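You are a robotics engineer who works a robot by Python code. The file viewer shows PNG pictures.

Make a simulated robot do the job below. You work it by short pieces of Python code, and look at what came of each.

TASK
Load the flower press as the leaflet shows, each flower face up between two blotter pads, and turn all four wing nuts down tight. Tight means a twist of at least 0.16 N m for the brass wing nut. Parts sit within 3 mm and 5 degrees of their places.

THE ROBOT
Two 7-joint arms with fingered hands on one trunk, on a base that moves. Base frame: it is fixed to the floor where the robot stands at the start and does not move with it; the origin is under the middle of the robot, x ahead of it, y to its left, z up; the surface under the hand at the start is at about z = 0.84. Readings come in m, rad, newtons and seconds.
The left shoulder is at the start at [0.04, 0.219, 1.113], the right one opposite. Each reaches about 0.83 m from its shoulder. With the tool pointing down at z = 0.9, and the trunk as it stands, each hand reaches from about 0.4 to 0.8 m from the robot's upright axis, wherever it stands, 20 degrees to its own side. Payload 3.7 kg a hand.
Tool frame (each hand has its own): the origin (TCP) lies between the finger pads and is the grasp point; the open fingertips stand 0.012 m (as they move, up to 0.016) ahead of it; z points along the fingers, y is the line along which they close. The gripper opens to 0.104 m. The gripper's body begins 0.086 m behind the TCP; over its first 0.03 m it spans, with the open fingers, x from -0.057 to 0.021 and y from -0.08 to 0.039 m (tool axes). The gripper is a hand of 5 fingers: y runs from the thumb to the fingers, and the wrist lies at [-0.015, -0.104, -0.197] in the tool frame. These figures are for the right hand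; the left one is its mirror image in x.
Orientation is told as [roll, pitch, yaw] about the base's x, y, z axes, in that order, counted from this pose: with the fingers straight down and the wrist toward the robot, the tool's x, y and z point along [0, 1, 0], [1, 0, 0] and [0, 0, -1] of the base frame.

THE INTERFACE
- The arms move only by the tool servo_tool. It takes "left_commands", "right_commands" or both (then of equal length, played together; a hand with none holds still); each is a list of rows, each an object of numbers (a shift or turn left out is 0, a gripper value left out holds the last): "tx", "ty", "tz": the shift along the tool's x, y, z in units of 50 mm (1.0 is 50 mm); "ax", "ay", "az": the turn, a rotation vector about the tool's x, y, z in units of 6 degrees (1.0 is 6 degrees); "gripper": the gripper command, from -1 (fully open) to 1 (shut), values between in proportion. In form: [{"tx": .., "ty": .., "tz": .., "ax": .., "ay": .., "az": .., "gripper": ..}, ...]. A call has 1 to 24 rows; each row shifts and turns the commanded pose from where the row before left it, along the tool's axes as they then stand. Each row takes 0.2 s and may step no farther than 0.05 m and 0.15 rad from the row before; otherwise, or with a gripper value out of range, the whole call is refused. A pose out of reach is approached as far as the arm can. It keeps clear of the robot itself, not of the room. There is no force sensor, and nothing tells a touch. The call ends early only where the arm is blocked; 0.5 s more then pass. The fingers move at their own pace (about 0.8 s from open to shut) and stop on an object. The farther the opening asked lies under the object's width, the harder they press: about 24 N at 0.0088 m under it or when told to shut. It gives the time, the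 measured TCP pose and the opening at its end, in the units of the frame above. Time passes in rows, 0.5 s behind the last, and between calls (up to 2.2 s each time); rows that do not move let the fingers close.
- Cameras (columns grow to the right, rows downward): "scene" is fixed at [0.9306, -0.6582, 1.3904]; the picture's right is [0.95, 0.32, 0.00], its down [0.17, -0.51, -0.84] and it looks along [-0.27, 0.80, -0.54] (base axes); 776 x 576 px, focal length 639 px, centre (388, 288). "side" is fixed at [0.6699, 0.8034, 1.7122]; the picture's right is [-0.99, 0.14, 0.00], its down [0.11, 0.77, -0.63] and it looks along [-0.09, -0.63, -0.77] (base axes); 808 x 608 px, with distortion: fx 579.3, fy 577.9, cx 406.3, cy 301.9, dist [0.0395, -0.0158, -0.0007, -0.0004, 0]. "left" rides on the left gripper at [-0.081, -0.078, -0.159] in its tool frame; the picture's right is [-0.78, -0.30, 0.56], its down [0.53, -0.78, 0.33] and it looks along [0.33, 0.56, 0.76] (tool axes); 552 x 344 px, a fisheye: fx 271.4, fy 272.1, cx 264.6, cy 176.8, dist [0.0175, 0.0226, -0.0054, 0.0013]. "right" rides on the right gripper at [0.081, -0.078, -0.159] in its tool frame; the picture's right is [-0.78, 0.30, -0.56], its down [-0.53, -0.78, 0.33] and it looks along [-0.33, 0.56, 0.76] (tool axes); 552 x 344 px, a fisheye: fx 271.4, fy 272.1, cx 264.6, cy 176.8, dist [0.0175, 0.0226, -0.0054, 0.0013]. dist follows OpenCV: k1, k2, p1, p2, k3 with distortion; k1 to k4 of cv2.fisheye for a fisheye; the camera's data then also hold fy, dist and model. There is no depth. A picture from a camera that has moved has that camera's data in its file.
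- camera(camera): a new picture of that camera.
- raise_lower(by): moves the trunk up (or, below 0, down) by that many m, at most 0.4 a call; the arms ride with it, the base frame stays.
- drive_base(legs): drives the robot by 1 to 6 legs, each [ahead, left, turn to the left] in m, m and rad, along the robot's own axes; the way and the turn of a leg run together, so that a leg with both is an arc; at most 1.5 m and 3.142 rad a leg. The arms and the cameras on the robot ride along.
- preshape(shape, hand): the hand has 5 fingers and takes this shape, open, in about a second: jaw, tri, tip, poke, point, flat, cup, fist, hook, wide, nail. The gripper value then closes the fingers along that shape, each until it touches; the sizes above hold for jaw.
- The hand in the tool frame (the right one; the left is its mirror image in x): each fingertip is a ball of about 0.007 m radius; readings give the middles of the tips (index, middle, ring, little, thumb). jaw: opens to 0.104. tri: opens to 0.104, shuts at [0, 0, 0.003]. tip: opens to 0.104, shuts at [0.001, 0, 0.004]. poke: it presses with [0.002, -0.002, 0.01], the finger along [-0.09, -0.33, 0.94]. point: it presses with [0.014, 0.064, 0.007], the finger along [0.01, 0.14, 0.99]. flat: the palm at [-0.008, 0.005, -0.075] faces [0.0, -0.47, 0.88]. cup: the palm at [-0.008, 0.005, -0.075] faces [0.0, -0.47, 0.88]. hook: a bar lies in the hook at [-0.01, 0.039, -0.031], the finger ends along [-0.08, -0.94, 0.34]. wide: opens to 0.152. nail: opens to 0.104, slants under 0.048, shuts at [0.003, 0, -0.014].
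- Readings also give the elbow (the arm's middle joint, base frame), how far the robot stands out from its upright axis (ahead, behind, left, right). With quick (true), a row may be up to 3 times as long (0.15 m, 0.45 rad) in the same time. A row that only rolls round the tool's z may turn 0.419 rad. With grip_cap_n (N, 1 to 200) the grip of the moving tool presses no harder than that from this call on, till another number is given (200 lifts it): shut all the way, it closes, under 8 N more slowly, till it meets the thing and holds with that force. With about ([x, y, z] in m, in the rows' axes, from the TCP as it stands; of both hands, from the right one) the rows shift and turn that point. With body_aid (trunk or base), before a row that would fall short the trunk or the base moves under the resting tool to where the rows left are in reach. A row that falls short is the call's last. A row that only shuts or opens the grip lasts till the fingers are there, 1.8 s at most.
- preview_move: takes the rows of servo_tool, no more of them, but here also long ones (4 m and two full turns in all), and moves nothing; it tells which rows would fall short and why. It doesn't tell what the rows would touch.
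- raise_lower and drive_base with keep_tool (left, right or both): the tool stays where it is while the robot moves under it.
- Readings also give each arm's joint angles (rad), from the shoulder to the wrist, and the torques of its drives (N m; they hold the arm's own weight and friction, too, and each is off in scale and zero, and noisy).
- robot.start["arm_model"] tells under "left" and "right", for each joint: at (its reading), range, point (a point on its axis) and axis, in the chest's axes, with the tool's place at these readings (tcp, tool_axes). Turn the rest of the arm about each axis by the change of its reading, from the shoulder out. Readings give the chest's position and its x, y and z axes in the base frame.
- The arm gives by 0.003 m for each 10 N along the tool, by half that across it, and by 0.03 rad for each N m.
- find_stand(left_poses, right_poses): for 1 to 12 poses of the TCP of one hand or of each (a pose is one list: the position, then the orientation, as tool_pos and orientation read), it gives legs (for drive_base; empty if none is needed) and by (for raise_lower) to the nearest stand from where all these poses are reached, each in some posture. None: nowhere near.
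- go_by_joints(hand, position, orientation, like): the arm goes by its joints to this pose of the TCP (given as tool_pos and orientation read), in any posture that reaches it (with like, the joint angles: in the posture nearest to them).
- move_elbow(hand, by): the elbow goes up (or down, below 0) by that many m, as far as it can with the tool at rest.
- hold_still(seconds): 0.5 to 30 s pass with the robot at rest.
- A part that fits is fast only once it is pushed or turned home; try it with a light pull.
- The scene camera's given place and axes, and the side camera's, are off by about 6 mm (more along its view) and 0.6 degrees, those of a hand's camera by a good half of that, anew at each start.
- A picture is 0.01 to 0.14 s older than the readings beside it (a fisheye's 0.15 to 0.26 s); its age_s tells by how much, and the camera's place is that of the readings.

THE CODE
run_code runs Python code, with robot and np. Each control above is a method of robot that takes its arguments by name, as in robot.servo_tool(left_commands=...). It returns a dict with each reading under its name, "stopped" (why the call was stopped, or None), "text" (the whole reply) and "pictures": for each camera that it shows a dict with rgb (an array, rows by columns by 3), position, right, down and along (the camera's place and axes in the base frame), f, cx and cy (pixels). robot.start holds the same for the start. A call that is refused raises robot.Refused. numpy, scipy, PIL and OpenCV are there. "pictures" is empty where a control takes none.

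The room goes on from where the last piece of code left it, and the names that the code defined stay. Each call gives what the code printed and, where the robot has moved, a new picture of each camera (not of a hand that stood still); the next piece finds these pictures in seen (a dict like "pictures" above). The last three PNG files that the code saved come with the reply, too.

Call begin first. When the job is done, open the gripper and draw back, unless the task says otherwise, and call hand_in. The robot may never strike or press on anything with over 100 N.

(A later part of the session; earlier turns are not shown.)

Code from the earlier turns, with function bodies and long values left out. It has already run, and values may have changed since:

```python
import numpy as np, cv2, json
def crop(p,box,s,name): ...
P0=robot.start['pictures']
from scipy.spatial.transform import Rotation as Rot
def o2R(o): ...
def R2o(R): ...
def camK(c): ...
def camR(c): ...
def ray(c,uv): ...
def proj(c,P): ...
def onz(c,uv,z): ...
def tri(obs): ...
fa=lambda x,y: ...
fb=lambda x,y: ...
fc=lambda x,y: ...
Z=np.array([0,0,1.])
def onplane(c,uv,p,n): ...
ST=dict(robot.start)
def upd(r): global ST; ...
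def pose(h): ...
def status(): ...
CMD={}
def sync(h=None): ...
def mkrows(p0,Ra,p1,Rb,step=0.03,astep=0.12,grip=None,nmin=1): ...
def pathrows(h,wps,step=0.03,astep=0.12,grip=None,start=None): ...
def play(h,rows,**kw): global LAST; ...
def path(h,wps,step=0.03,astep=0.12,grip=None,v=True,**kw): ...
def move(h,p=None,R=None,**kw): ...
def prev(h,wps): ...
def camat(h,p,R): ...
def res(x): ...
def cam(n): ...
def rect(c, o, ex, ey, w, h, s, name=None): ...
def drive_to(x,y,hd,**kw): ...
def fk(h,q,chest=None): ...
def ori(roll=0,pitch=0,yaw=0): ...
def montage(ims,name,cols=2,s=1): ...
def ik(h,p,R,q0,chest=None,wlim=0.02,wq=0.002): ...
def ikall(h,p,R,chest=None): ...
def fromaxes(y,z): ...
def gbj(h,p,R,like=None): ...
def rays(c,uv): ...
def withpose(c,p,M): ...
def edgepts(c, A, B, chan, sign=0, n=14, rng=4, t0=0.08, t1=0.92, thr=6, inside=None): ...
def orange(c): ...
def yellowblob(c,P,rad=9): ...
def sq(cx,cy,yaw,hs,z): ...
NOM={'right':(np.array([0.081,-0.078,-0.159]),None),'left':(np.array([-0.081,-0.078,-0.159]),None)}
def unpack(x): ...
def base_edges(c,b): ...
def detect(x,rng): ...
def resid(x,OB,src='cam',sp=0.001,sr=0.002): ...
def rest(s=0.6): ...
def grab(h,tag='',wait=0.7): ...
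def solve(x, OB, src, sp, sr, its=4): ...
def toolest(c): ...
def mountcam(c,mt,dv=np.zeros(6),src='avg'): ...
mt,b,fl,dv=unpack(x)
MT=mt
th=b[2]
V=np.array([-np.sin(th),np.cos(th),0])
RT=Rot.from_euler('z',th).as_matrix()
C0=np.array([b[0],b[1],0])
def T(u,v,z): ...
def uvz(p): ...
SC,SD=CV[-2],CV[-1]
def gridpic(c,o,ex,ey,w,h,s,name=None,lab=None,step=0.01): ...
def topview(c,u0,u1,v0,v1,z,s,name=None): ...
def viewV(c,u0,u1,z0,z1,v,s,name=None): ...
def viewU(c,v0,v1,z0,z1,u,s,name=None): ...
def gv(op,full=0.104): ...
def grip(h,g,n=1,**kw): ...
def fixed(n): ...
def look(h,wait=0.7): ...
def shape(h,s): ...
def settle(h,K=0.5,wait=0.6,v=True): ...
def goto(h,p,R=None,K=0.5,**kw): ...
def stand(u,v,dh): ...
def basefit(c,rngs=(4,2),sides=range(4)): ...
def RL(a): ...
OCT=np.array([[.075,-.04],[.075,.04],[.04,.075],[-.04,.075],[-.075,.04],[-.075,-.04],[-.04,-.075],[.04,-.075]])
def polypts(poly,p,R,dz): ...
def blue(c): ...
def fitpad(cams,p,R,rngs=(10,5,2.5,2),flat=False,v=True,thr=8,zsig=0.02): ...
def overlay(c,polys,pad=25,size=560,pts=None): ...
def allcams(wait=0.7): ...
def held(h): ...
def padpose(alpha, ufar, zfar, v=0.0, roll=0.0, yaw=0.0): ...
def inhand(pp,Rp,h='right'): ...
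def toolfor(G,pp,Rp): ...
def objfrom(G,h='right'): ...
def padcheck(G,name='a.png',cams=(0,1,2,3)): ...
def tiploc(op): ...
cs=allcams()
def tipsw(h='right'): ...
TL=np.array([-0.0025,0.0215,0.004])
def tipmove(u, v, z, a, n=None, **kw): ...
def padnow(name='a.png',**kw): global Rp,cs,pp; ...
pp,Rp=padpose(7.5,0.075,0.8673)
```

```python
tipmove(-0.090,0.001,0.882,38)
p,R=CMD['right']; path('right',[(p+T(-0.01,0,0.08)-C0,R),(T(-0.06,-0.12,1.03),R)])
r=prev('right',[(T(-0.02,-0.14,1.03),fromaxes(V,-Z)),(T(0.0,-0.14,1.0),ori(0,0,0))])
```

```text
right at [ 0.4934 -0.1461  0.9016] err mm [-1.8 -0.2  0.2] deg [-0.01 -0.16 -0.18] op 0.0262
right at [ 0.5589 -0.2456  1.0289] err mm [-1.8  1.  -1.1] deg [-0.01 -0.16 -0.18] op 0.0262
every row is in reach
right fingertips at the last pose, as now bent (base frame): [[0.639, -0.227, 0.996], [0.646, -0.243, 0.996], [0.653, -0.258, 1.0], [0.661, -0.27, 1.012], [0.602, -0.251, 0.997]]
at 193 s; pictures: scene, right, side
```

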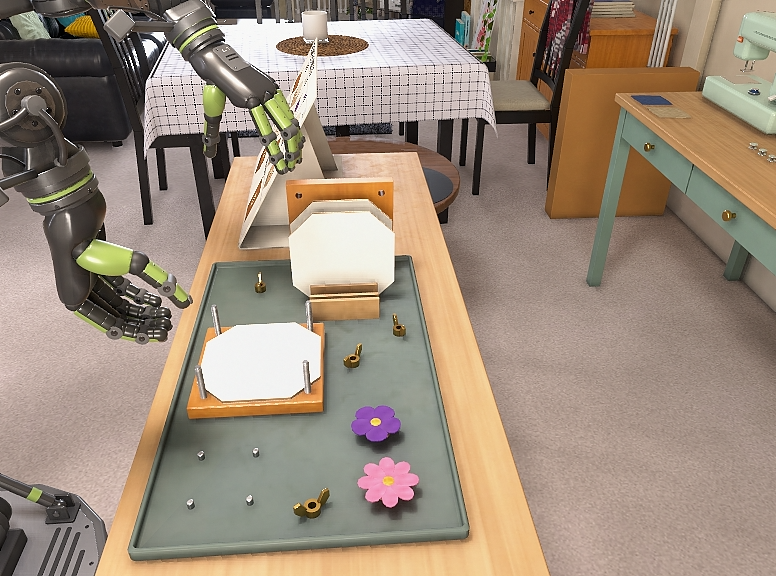

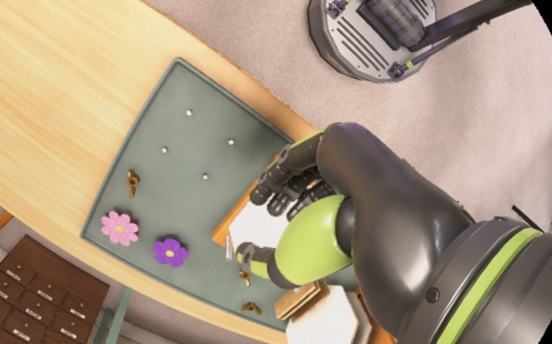

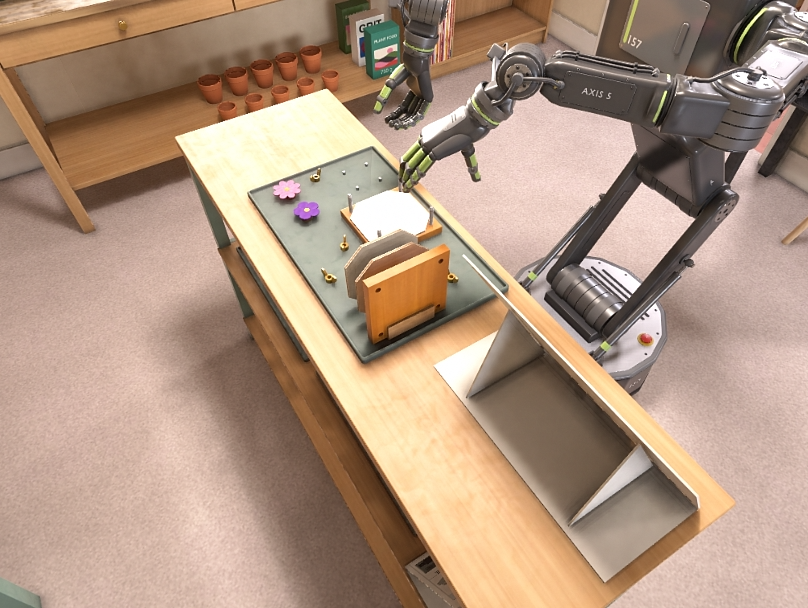

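```python
path('right',[(T(-0.06,-0.12,1.05),fromaxes(V,-Z)),(T(-0.08,-0.06,1.04),ori(0,0,0))])
move('left',T(-0.17,0.24,1.13),ori(0,0,-30))
stand(-0.50,0.05,0); print(uvz(pose('left')[0]),uvz(pose('right')[0]))
def campose(h,cpos,target,Rnear,pix=None):
    # tool pose that puts the camera at cpos with target at pixel pix, by the least turn from Rnear
    pix=pix or ((130,150) if h=='right' else (400,150))
    M=Rot.from_rotvec(MT[h][3:]).as_matrix()@NOM[h][1]; d=Rnear@M@rays(P0[h],[pix])[0]; w=np.array(target)-cpos; w/=np.linalg.norm(w)
    ax=np.cross(d,w); R=Rot.from_rotvec(ax/max(np.linalg.norm(ax),1e-9)*np.arccos(np.clip(d@w,-1,1))).as_matrix()@Rnear
    return cpos-R@(NOM[h][0]+MT[h][:3]),R
p,R=campose('right',T(0,0,1.13),T(0,0,0.87),ori(0,0,0),(125,200)); print(uvz(p),np.degrees(R2o(RT.T@R)))
prev('right',[(p,R)]);
```

```text
right at [ 0.5168 -0.1985  1.0411] err mm [-1.7  1.1  1.1] deg [ 0.39 -0.33 -0.41] op 0.0262
left at [0.3177 0.0401 1.1307] err mm [1.4 0.4 0.7] deg [-0.12 -0.04  0.37] op 0.1035
base [-0.5022  0.049   0.    ] -0.01072639373651347 None
[-0.0344  0.165   1.1313] [ 0.0514 -0.1347  1.0428]
[ 0.0318 -0.0849  0.9603] [-2.6221 15.779  -0.3634]
every row is in reach
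right fingertips at the last pose, as now bent (base frame): [[0.646, -0.166, 0.948], [0.653, -0.181, 0.949], [0.662, -0.196, 0.954], [0.672, -0.206, 0.965], [0.611, -0.188, 0.961]]
at 205 s; pictures: scene, right, left, side
```

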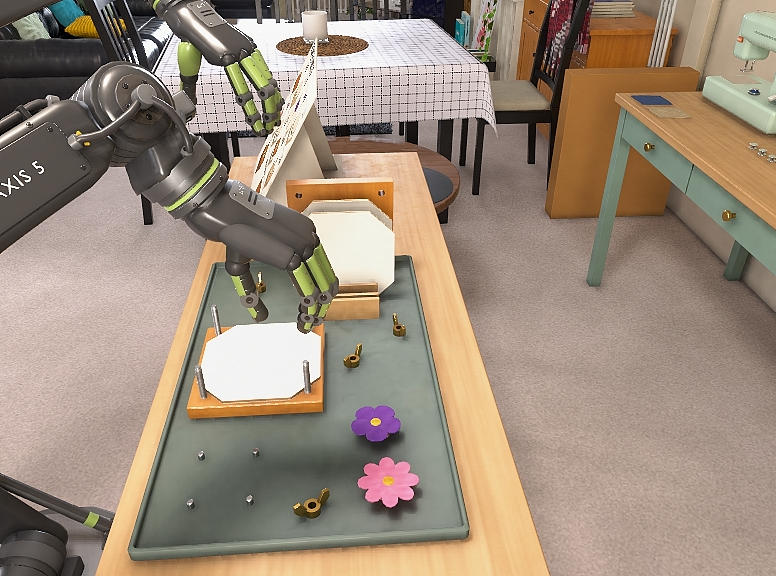

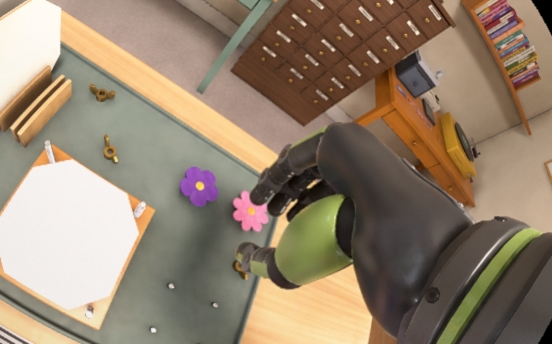

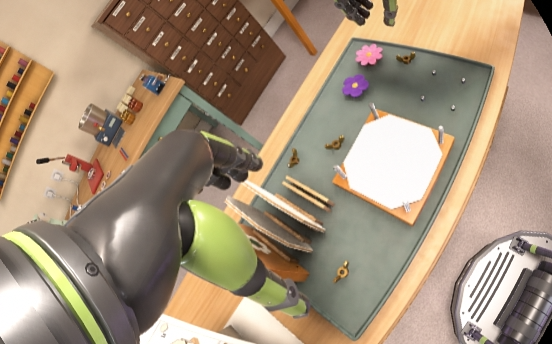

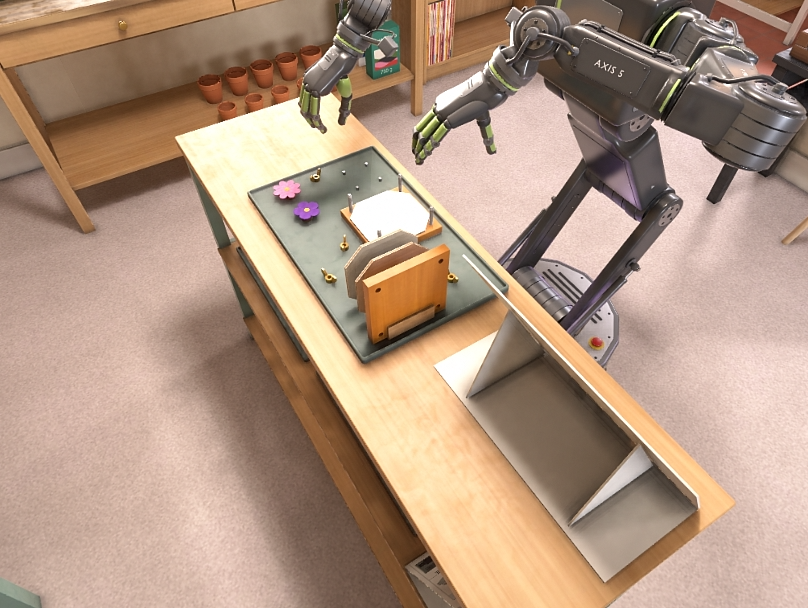

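```python
TOPP=(p,R)
def rebase(c,bb):
    # shift a camera so that the base it sees lies at the press frame's origin
    Rz=Rot.from_euler('z',th-bb[2]).as_matrix(); return withpose(c,C0+Rz@(c['position']-np.r_[bb[:2],0]),Rz@camR(c))
def padtop(zc,name='a.png'):
    goto('right',*TOPP); c=look('right'); c=rebase(c,basefit(c))
    q,Q=fitpad([c],T(0,0,zc),RT.copy(),rngs=(5,2.5,2),flat=True,zsig=0.002)
    topview(c,-0.09,0.09,-0.09,0.09,zc+0.003,5000,name); return c,q,Q
c,pp,Rp=padtop(0.870)
p,R=campose('right',T(0.13,-0.15,1.08),T(0.145,-0.16,0.867),ori(0,0,0),(130,170)); print(uvz(p),np.degrees(R2o(RT.T@R)))
move('right',T(0.06,-0.15,1.0),None)
goto('right',p,R); cF=look('right'); topview(cF,0.09,0.2,-0.25,-0.07,0.867,6000,'b.png');
```

```text
right est [ 31.8 -85.3 960.6] err uvz [-0.  -0.4  0.3] [-0.05 -0.03 -0.21]
base offset mm [ 0.1 -0.7] deg -0.06 edges [(0, 12), (1, 12), (2, 12), (3, 12)] med 0.36
pad centre [  1.4   0.  870.9] rpy [-0.    0.    0.51] med 0.14 70
[ 0.156  -0.2497  0.9175] [-7.8574 17.2698 -2.5468]
right at [ 0.6839 -0.2281  0.9999] err mm [ 1.1 -1.8 -0.1] deg [ 0.31  0.12 -0.3 ] op 0.0262
right est [ 155.8 -249.1  918.3] err uvz [-0.3  0.5  0.8] [0.06 0.03 0.  ]
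at 215 s; pictures: scene, right, side, a.png, b.png
```

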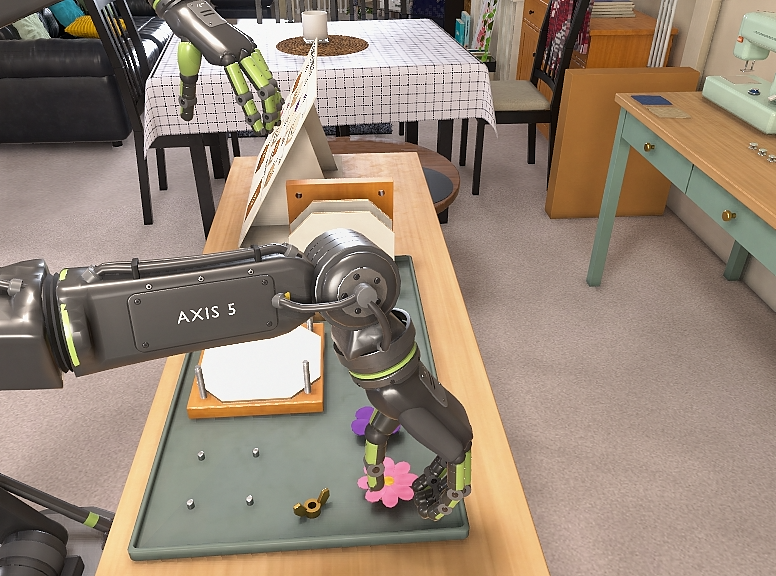

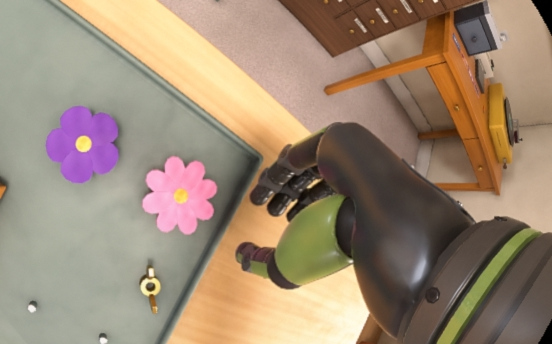

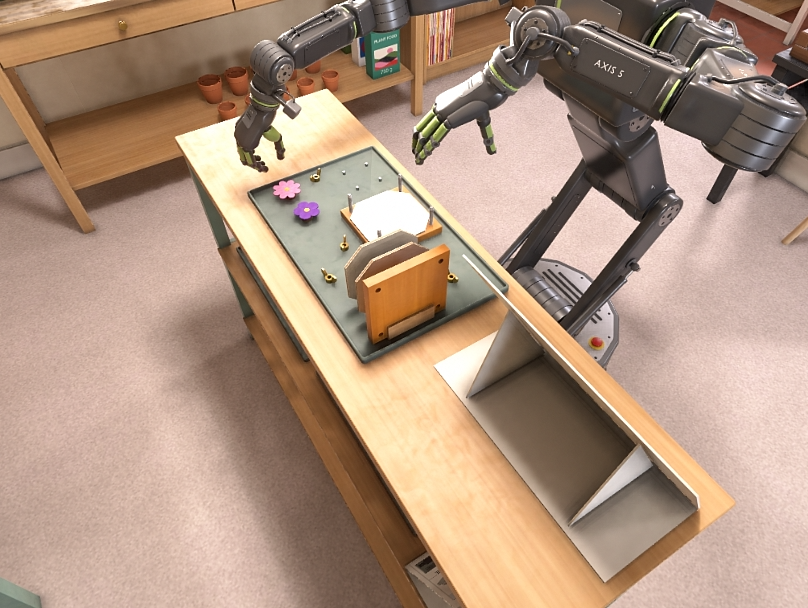

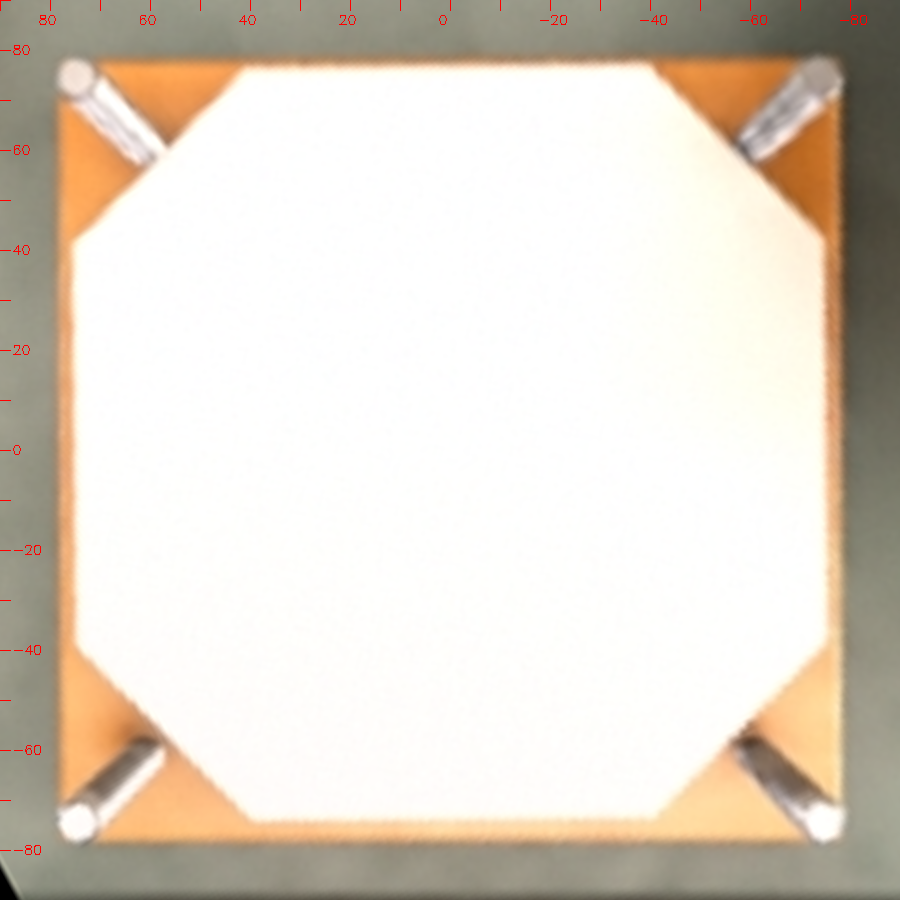

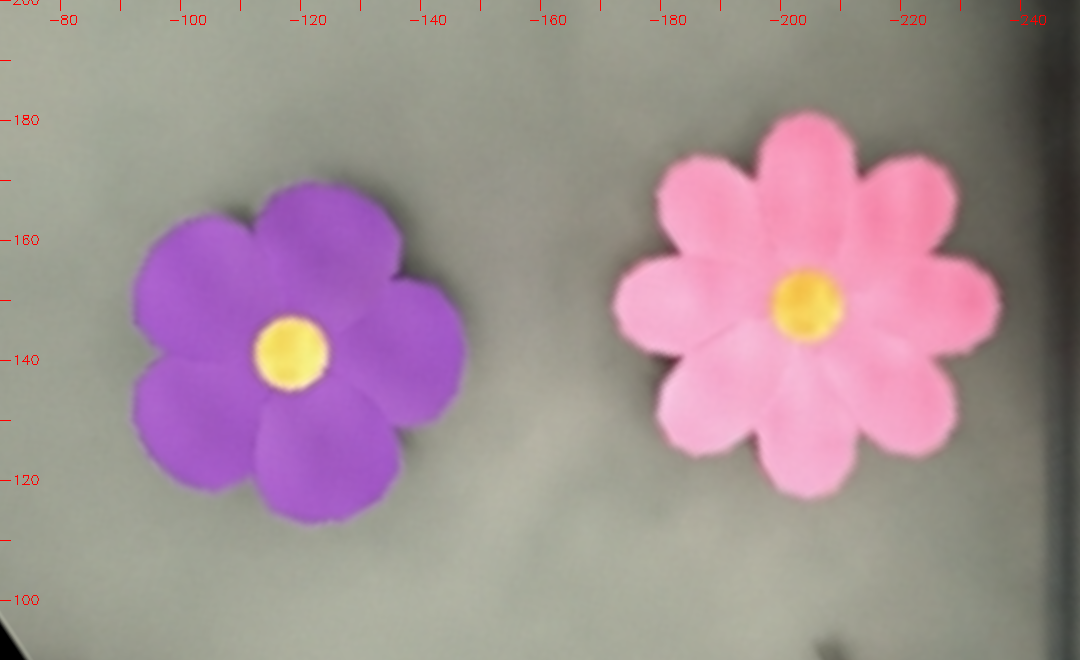

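```python
def flowerfit(c,P,n,R_,rad):
    # centre by the yellow eye; turn by the outline's n-fold harmonic
    u=yellowblob(c,P,rad=14); q=onz(c,u,P[2]) if u is not None else None
    return q
for P in fl: print(uvz(flowerfit(cF,P,0,0,0)), uvz(tri([(cF,yellowblob(cF,P,14)),(SC,yellowblob(SC,P)),(SD,yellowblob(SD,P))])[0]))
move('right',T(0.141,-0.14,0.96),ori(0,0,18))
shape('right','tri'); grip('right',gv(0.074)); 
RP=ori(0,0,18); FP=T(0.141,-0.1183,0.867)
cr=goto('right',FP+RP@[0.002,0,0]+Z*0.03,RP); print(ST['right_opening'],ST['right_fingertips']); print(tipsw().round(1))
montage([viewV(cs[3],0.10,0.18,0.84,0.89,-0.118,8000),viewU(cs[3],-0.16,-0.08,0.84,0.89,0.141,8000)],'a.png')
```

```text
[ 0.1412 -0.1185  0.8671] [ 0.1412 -0.1183  0.8672]
[ 0.1492 -0.2043  0.867 ] [ 0.149  -0.2039  0.8671]
right at [ 0.7509 -0.1862  0.9613] err mm [-2.1 -1.4  1.3] deg [0.   0.08 0.21] op 0.0262
tri 0.0977 [ 0.0091  0.0576  0.0031 -0.0098  0.058   0.0039 -0.0249 -0.0078 -0.0494 -0.0362 -0.0091 -0.0578  0.0007 -0.0595  0.0016]
opening 0.0774 [ 0.0076  0.0449  0.0037 -0.0092  0.0435  0.0034 -0.0249 -0.0072 -0.0564 -0.0359 -0.0078 -0.0622  0.0004 -0.0447  0.0036]
right est [ 140.7 -115.3  897.3] err uvz [0.3 1.1 0.3] [-0.13  0.17  0.14]
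0.0779 [[0.0076, 0.0449, 0.0037], [-0.0092, 0.0435, 0.0034], [-0.0257, -0.0074, -0.0555], [-0.0359, -0.0078, -0.0622], [0.0004, -0.0447, 0.0036]]
[[ 180.8  -94.9  893.4]
 [ 184.7 -111.4  893.7]
 [ 141.4 -142.8  952.6]
 [ 144.2 -152.6  959.3]
 [  97.8 -129.5  893.5]]
at 222 s; pictures: scene, right, side, a.png
```

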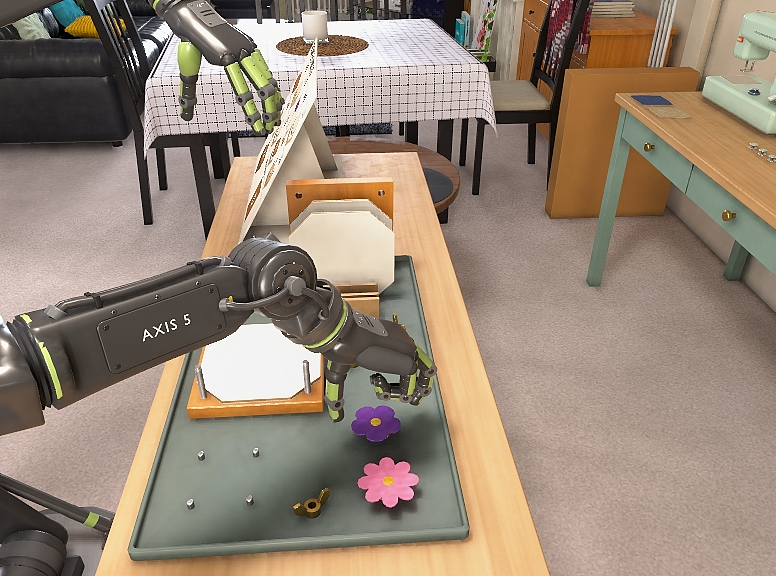

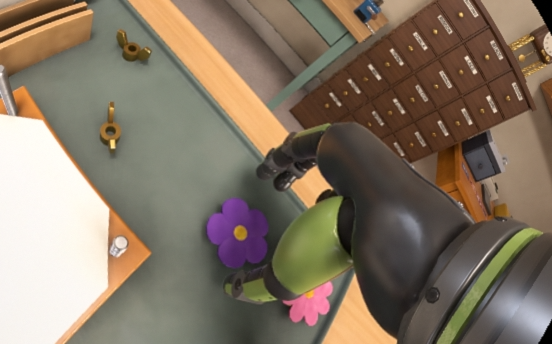

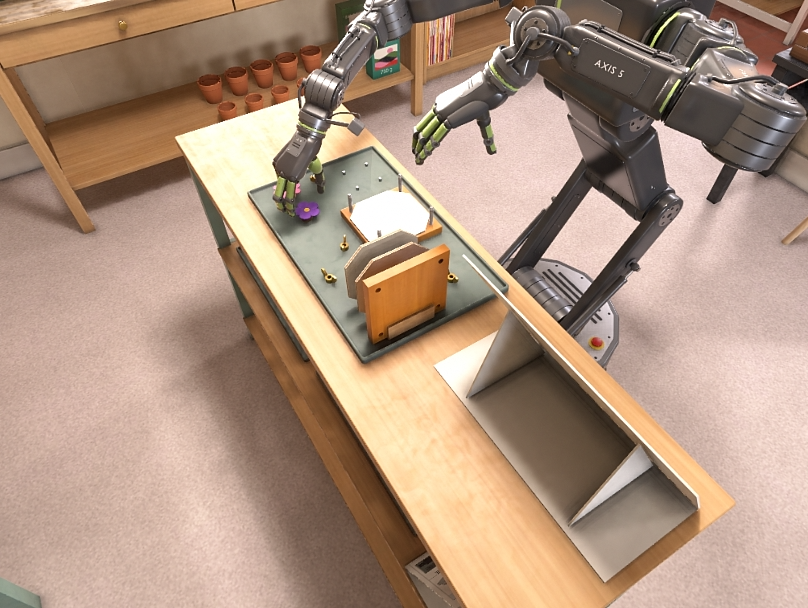

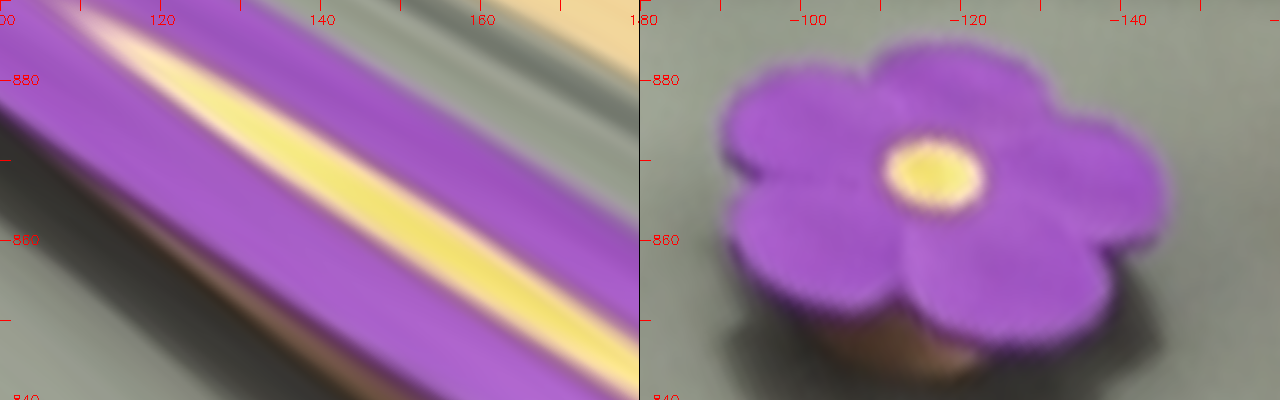

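```python
move('right',FP+RP@[0.0005,0,0]+Z*0.003,RP,step=0.006); settle('right',0.3); move('right',FP+RP@[0.0005,0,0]+Z*0.003,RP)
grip('right',gv(0.064),n=3)
grip('right',gv(0.045),grip_cap_n=3); cr=look('right'); print(ST['right_opening'],ST['right_fingertips'])
crop(cr,(170,130,330,310),5,'a.png')
```

```text
right at [ 0.7438 -0.164   0.8688] err mm [-0.3  0.5 -1.2] deg [-0.23  0.18  0.15] op 0.0779
right est [ 140.8 -116.7  869.2] err uvz [-0.   1.1 -0.8] [-0.12  0.19  0.12]
right at [ 0.7446 -0.1652  0.8699] err mm [ 0.5 -0.7 -0.1] deg [-0.23  0.18  0.15] op 0.0779
opening 0.0626 [ 0.0075  0.0392  0.0038 -0.0091  0.0385  0.0037 -0.0257 -0.0074 -0.0555 -0.0359 -0.0078 -0.0622 -0.0009 -0.0404  0.0033]
opening 0.05 [ 0.0088  0.0291  0.0045 -0.0096  0.0328  0.0026 -0.0251 -0.0081 -0.0598 -0.0363 -0.0081 -0.0653  0.0002 -0.0337  0.0032]
0.0497 [[0.0088, 0.0291, 0.0045], [-0.0096, 0.0328, 0.0026], [-0.0245, -0.0071, -0.0605], [-0.0359, -0.0071, -0.0661], [0.0002, -0.0337, 0.0032]]
at 228 s; pictures: scene, right, side, a.png
```

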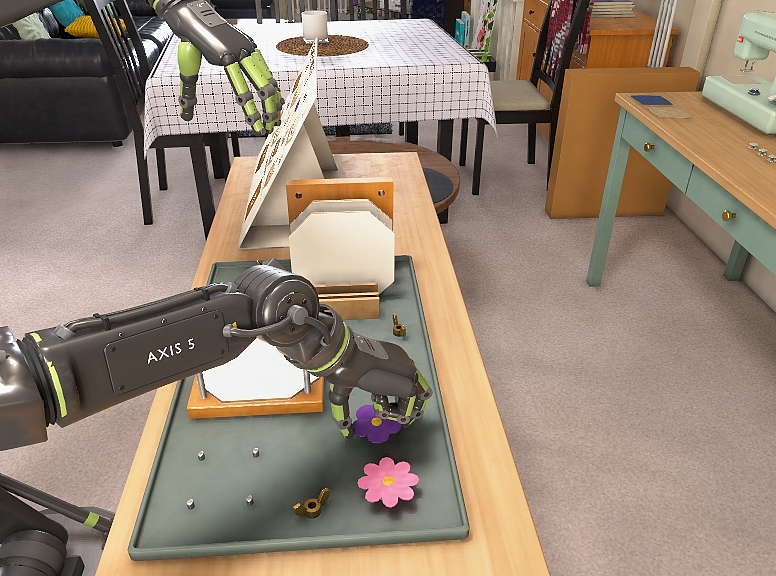

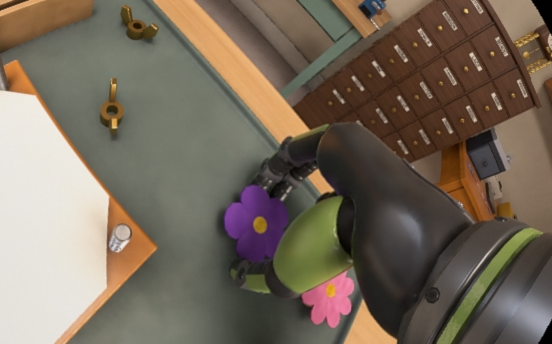

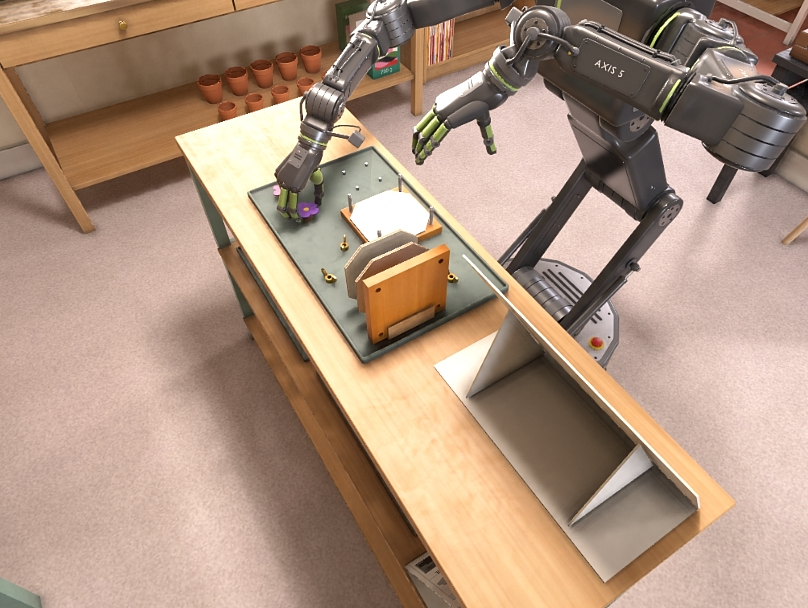

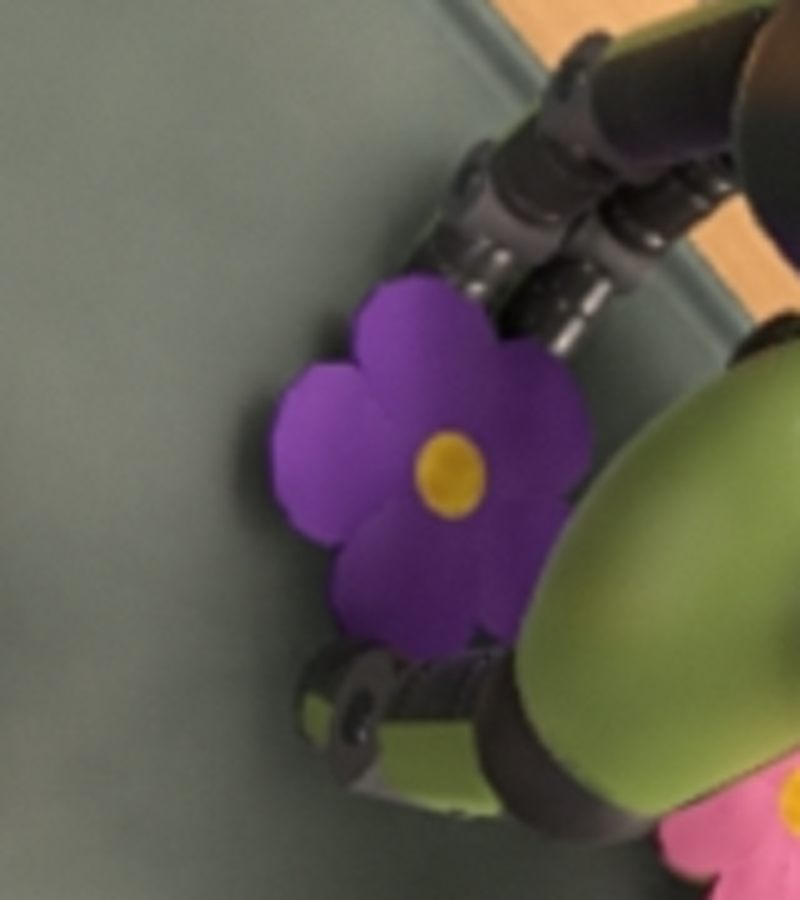

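```python
move('right',FP+RP@[0.0005,0,0]+Z*0.02,RP,step=0.004)
move('right',FP+RP@[0.0005,0,0]+Z*0.075,RP,step=0.012); cs=allcams(); print(ST['right_opening'],ST['right_fingertips'])
Pg=FP+Z*0.072
obs=[(c,yellowblob(c,Pg,14)) for c in cs]; print([o[1] for o in obs])
def around(c,P,r=0.05,size=500):
    u=proj(c,P)[0]; hw=c['f']*r/np.linalg.norm(P-c['position']); s=size/(2*hw)
    return cv2.warpAffine(np.ascontiguousarray(c['rgb']),np.array([[s,0,size/2-u[0]*s],[0,s,size/2-u[1]*s]]),(size,size),flags=cv2.INTER_CUBIC)
montage([around(c,Pg) for c in cs],'a.png')
```

```text
right at [ 0.7457 -0.1646  0.8879] err mm [ 1.6 -0.1  0.9] deg [-0.16  0.09  0.15] op 0.0495
right at [ 0.7451 -0.1649  0.9414] err mm [ 1.  -0.4 -0.6] deg [-0.16  0.09  0.15] op 0.0495
0.0495 [[0.0088, 0.0291, 0.0045], [-0.0096, 0.0328, 0.0026], [-0.0245, -0.0071, -0.0605], [-0.0359, -0.0071, -0.0661], [0.0002, -0.0337, 0.0032]]
[array([334.9378,  50.2886]), None, None, None]
at 232 s; pictures: scene, right, side, a.png
```

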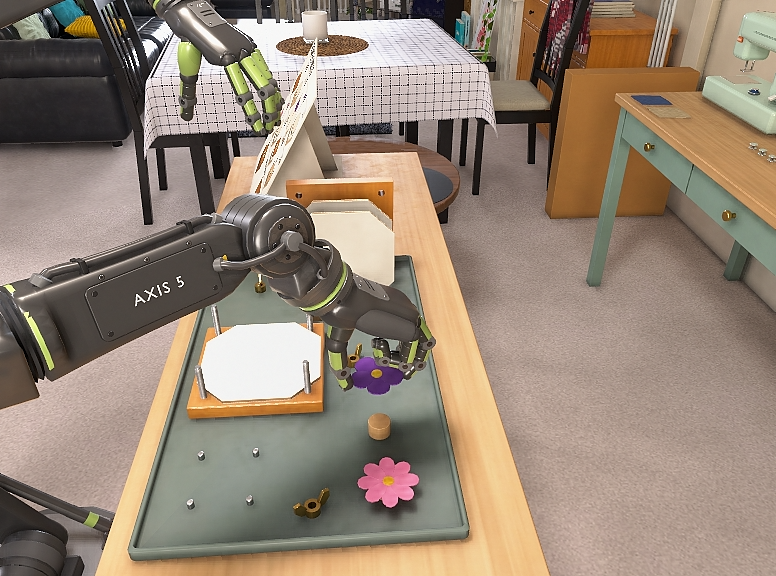

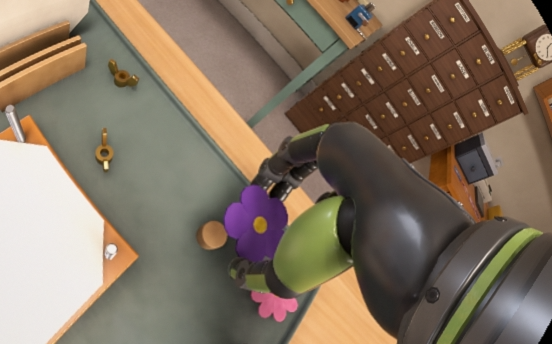

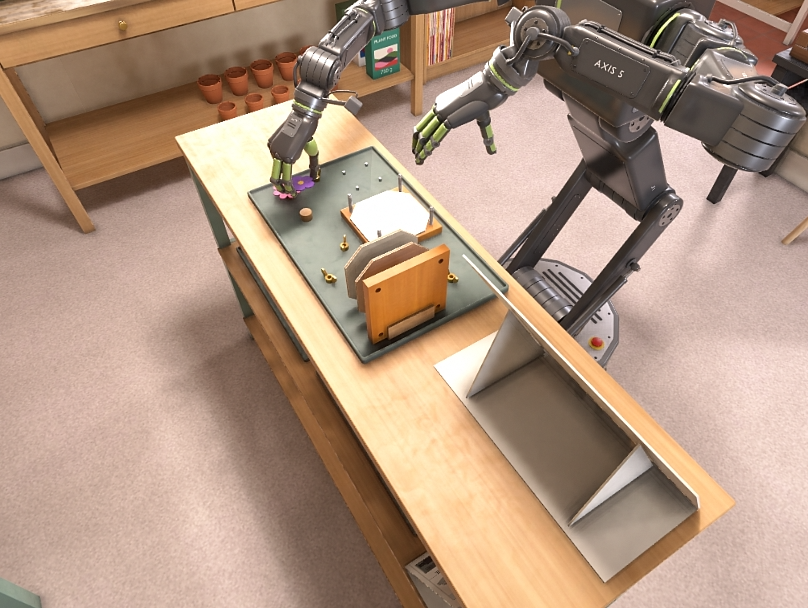

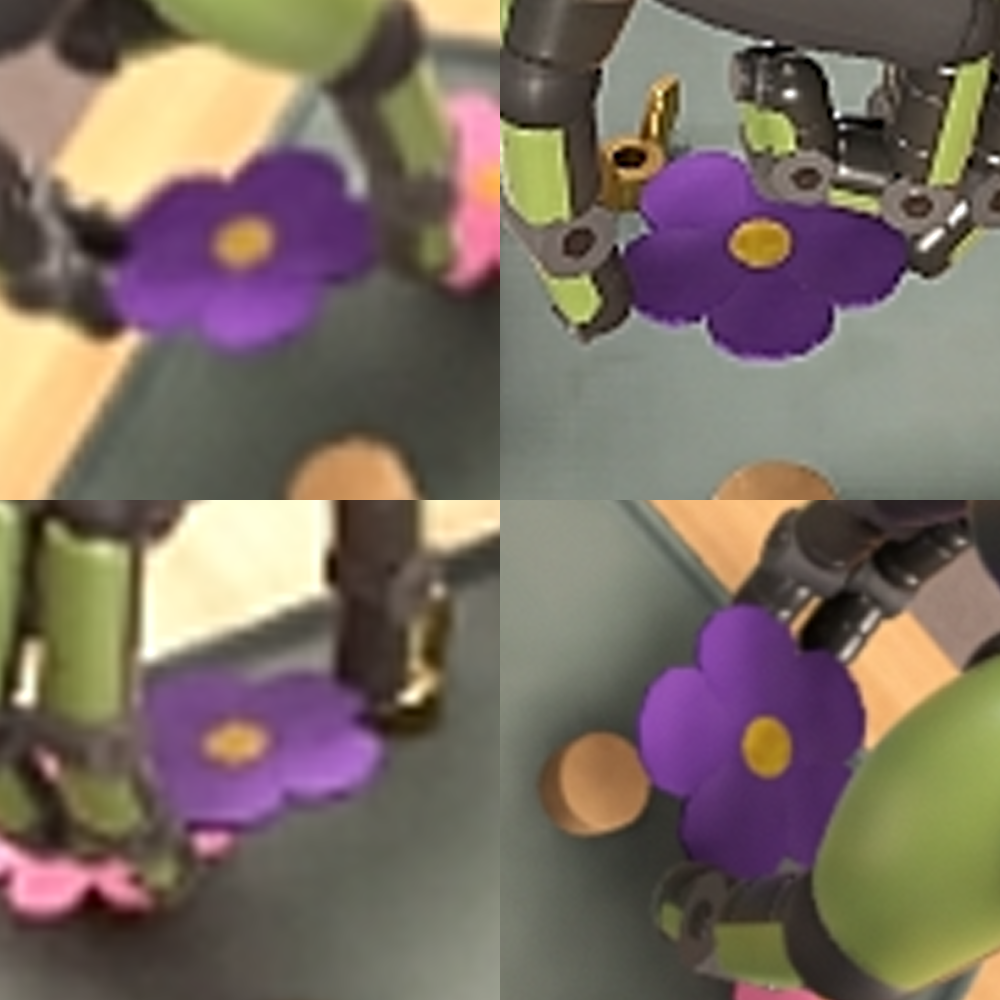

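```python
def eye(c,P,r=0.012):
    u=proj(c,P)[0]; rad=int(c['f']*r/np.linalg.norm(P-c['position']))+3; f=c['rgb'].astype(float); H,W=f.shape[:2]
    if not(rad<u[0]<W-rad-1 and rad<u[1]<H-rad-1): return None
    x0,y0=int(u[0])-rad,int(u[1])-rad; w=f[y0:y0+2*rad+1,x0:x0+2*rad+1]
    y=(w[...,1]-w[...,2])/(w[...,0]+20); m=(y>0.08)&(w[...,0]>w[...,1]*1.02)&(w[...,0]>70)
    n,lab,st,ce=cv2.connectedComponentsWithStats(m.astype(np.uint8))
    best=None
    for k in 1+np.argsort(-st[1:,4]):
        mk=cv2.dilate((lab==k).astype(np.uint8),np.ones((3,3)))>0
        ring=(cv2.dilate(mk.astype(np.uint8),np.ones((3,3)))>0)&~mk
        if st[k,4]<6 or not ring.any() or np.mean(y[ring]<0)<0.85: continue
        yy=w[...,1]-w[...,2]; bg=np.median(yy[ring]); wt=np.clip((yy-bg)/(np.percentile(yy[lab==k],80)-bg)-0.3,0,0.4)*mk
        ys,xs=np.mgrid[:wt.shape[0],:wt.shape[1]]
        return np.array([x0+(wt*xs).sum()/wt.sum(),y0+(wt*ys).sum()/wt.sum()])
def eye3(cs,P):
    obs=[(c,eye(c,P)) for c in cs]; obs=[o for o in obs if o[1] is not None]; q,e=tri(obs)
    print('eye',(uvz(q)*1e3).round(1),[o[0]['hand'] for o in obs],(e*1e3).round(1)); return q
q=eye3(cs,Pg); pt,Rt=CMD['right']; GF=Rt.T@(q-pt); print(GF)
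move('right',T(0.0007,0,0.942)-RP@GF,RP,step=0.02)
goto('right',T(0.0007,0,0.890)-RP@GF,RP,step=0.01); cs=allcams(); q=eye3(cs,T(0,0,0.89)); print(CMD['right'][1].T@(q-CMD['right'][0])); print(tipsw().round(1))
montage([around(c,q,0.09) for c in cs],'a.png')
```

```text
eye [ 142.9 -119.4  941. ] ['left', 'scene', 'side', 'right'] [0.9 0.5 0.4 0.5]
[-0.0021  0.0015  0.001 ]
right at [ 0.5679 -0.1103  0.9422] err mm [ 1.9  1.5 -0.8] deg [-0.23  0.18  0.15] op 0.0495
right est [ -0.3   2.5 891.1] err uvz [1.1 1.  0. ] [ 0.18 -0.15 -0.18]
eye [  5.9  -1.6 886.8] ['left', 'scene', 'right'] [0.4 0.2 0.3]
[-0.0054  0.0055  0.0043]
[[ 25.4  20.4 887. ]
 [ 28.9   1.6 887.7]
 [ -0.  -24.  948.9]
 [  3.4 -34.6 954.2]
 [-29.4  -7.3 888. ]]
at 239 s; pictures: scene, right, side, a.png
```

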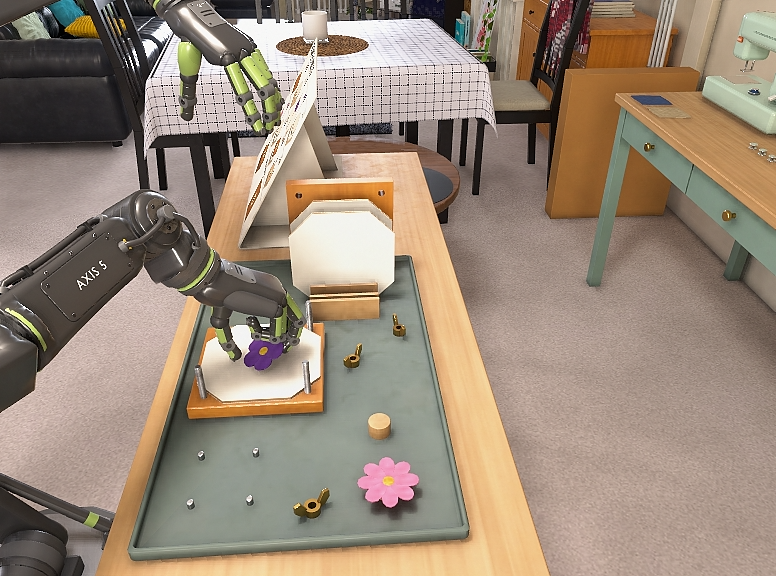

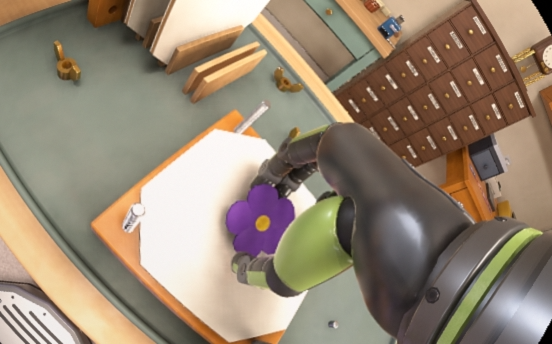

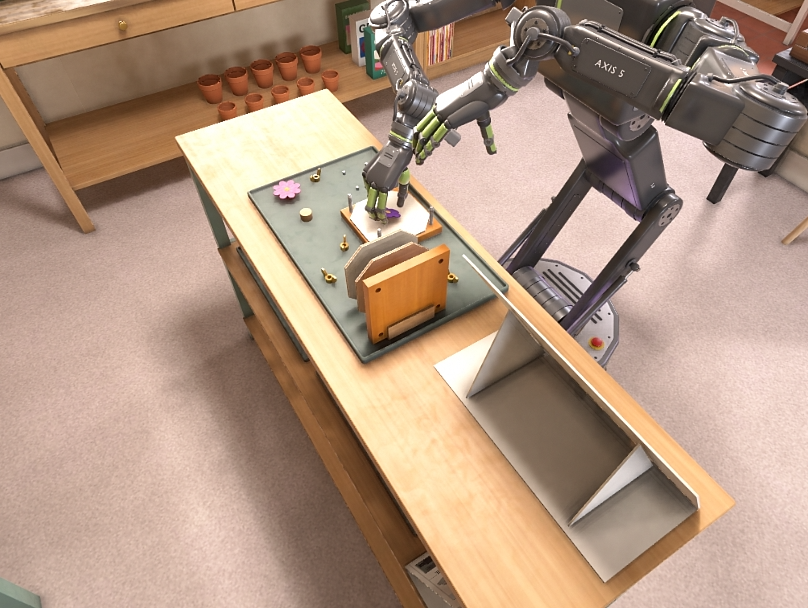

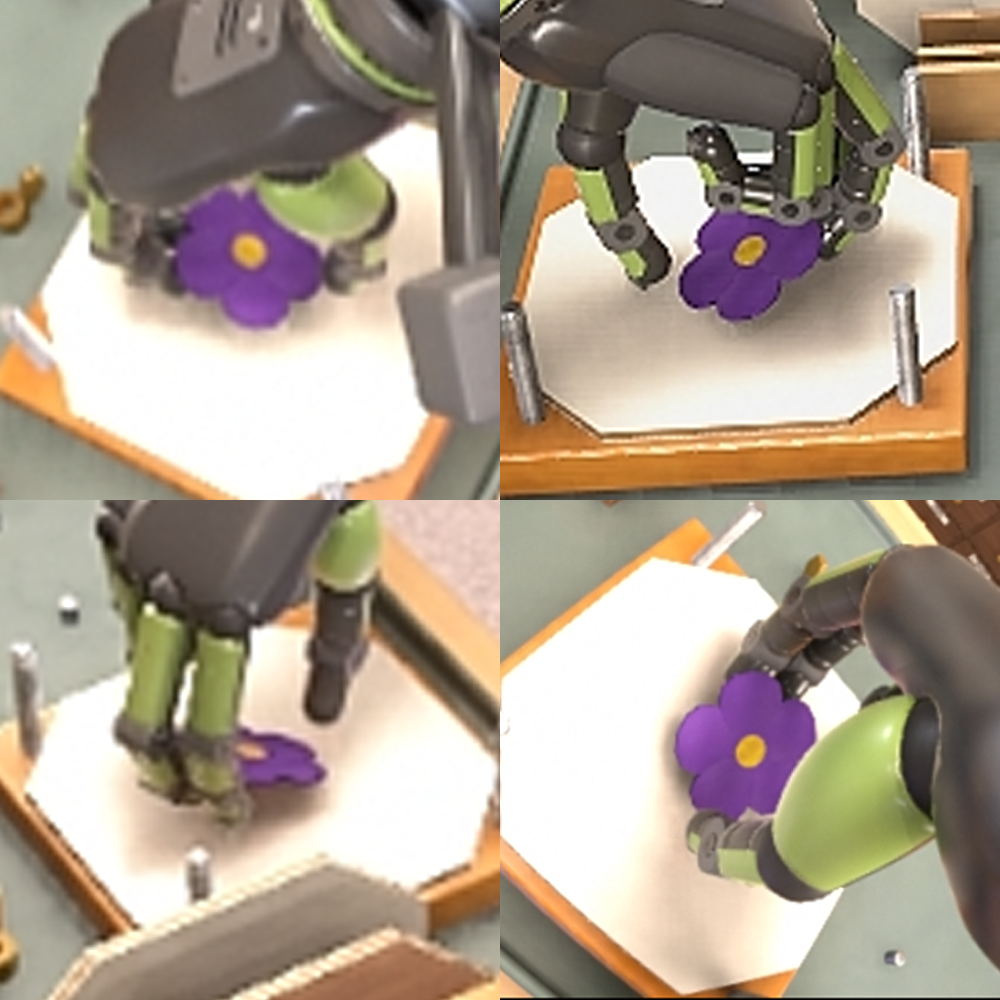

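```python
p,R=CMD['right']; print(ST['right_opening'])
move('right',p-Z*0.0055,R,step=0.002); cs=allcams(); q=eye3(cs,q-Z*0.003); print(tipsw().round(1))
montage([around(c,q,0.06) for c in cs],'a.png')
```

```text
0.0435
right at [ 0.566 -0.111  0.886] err mm [-0.2  0.4  0.5] deg [ 0.06  0.05 -0.14] op 0.0436
eye [  4.2  -1.7 884.2] ['left', 'scene', 'right'] [0.2 0.3 0.2]
[[ 25.4  20.4 881.5]
 [ 28.9   1.6 882.2]
 [ -0.7 -24.8 941.4]
 [  2.5 -35.5 947.8]
 [-29.4  -7.3 882.5]]
at 240 s; pictures: scene, right, side, a.png
```

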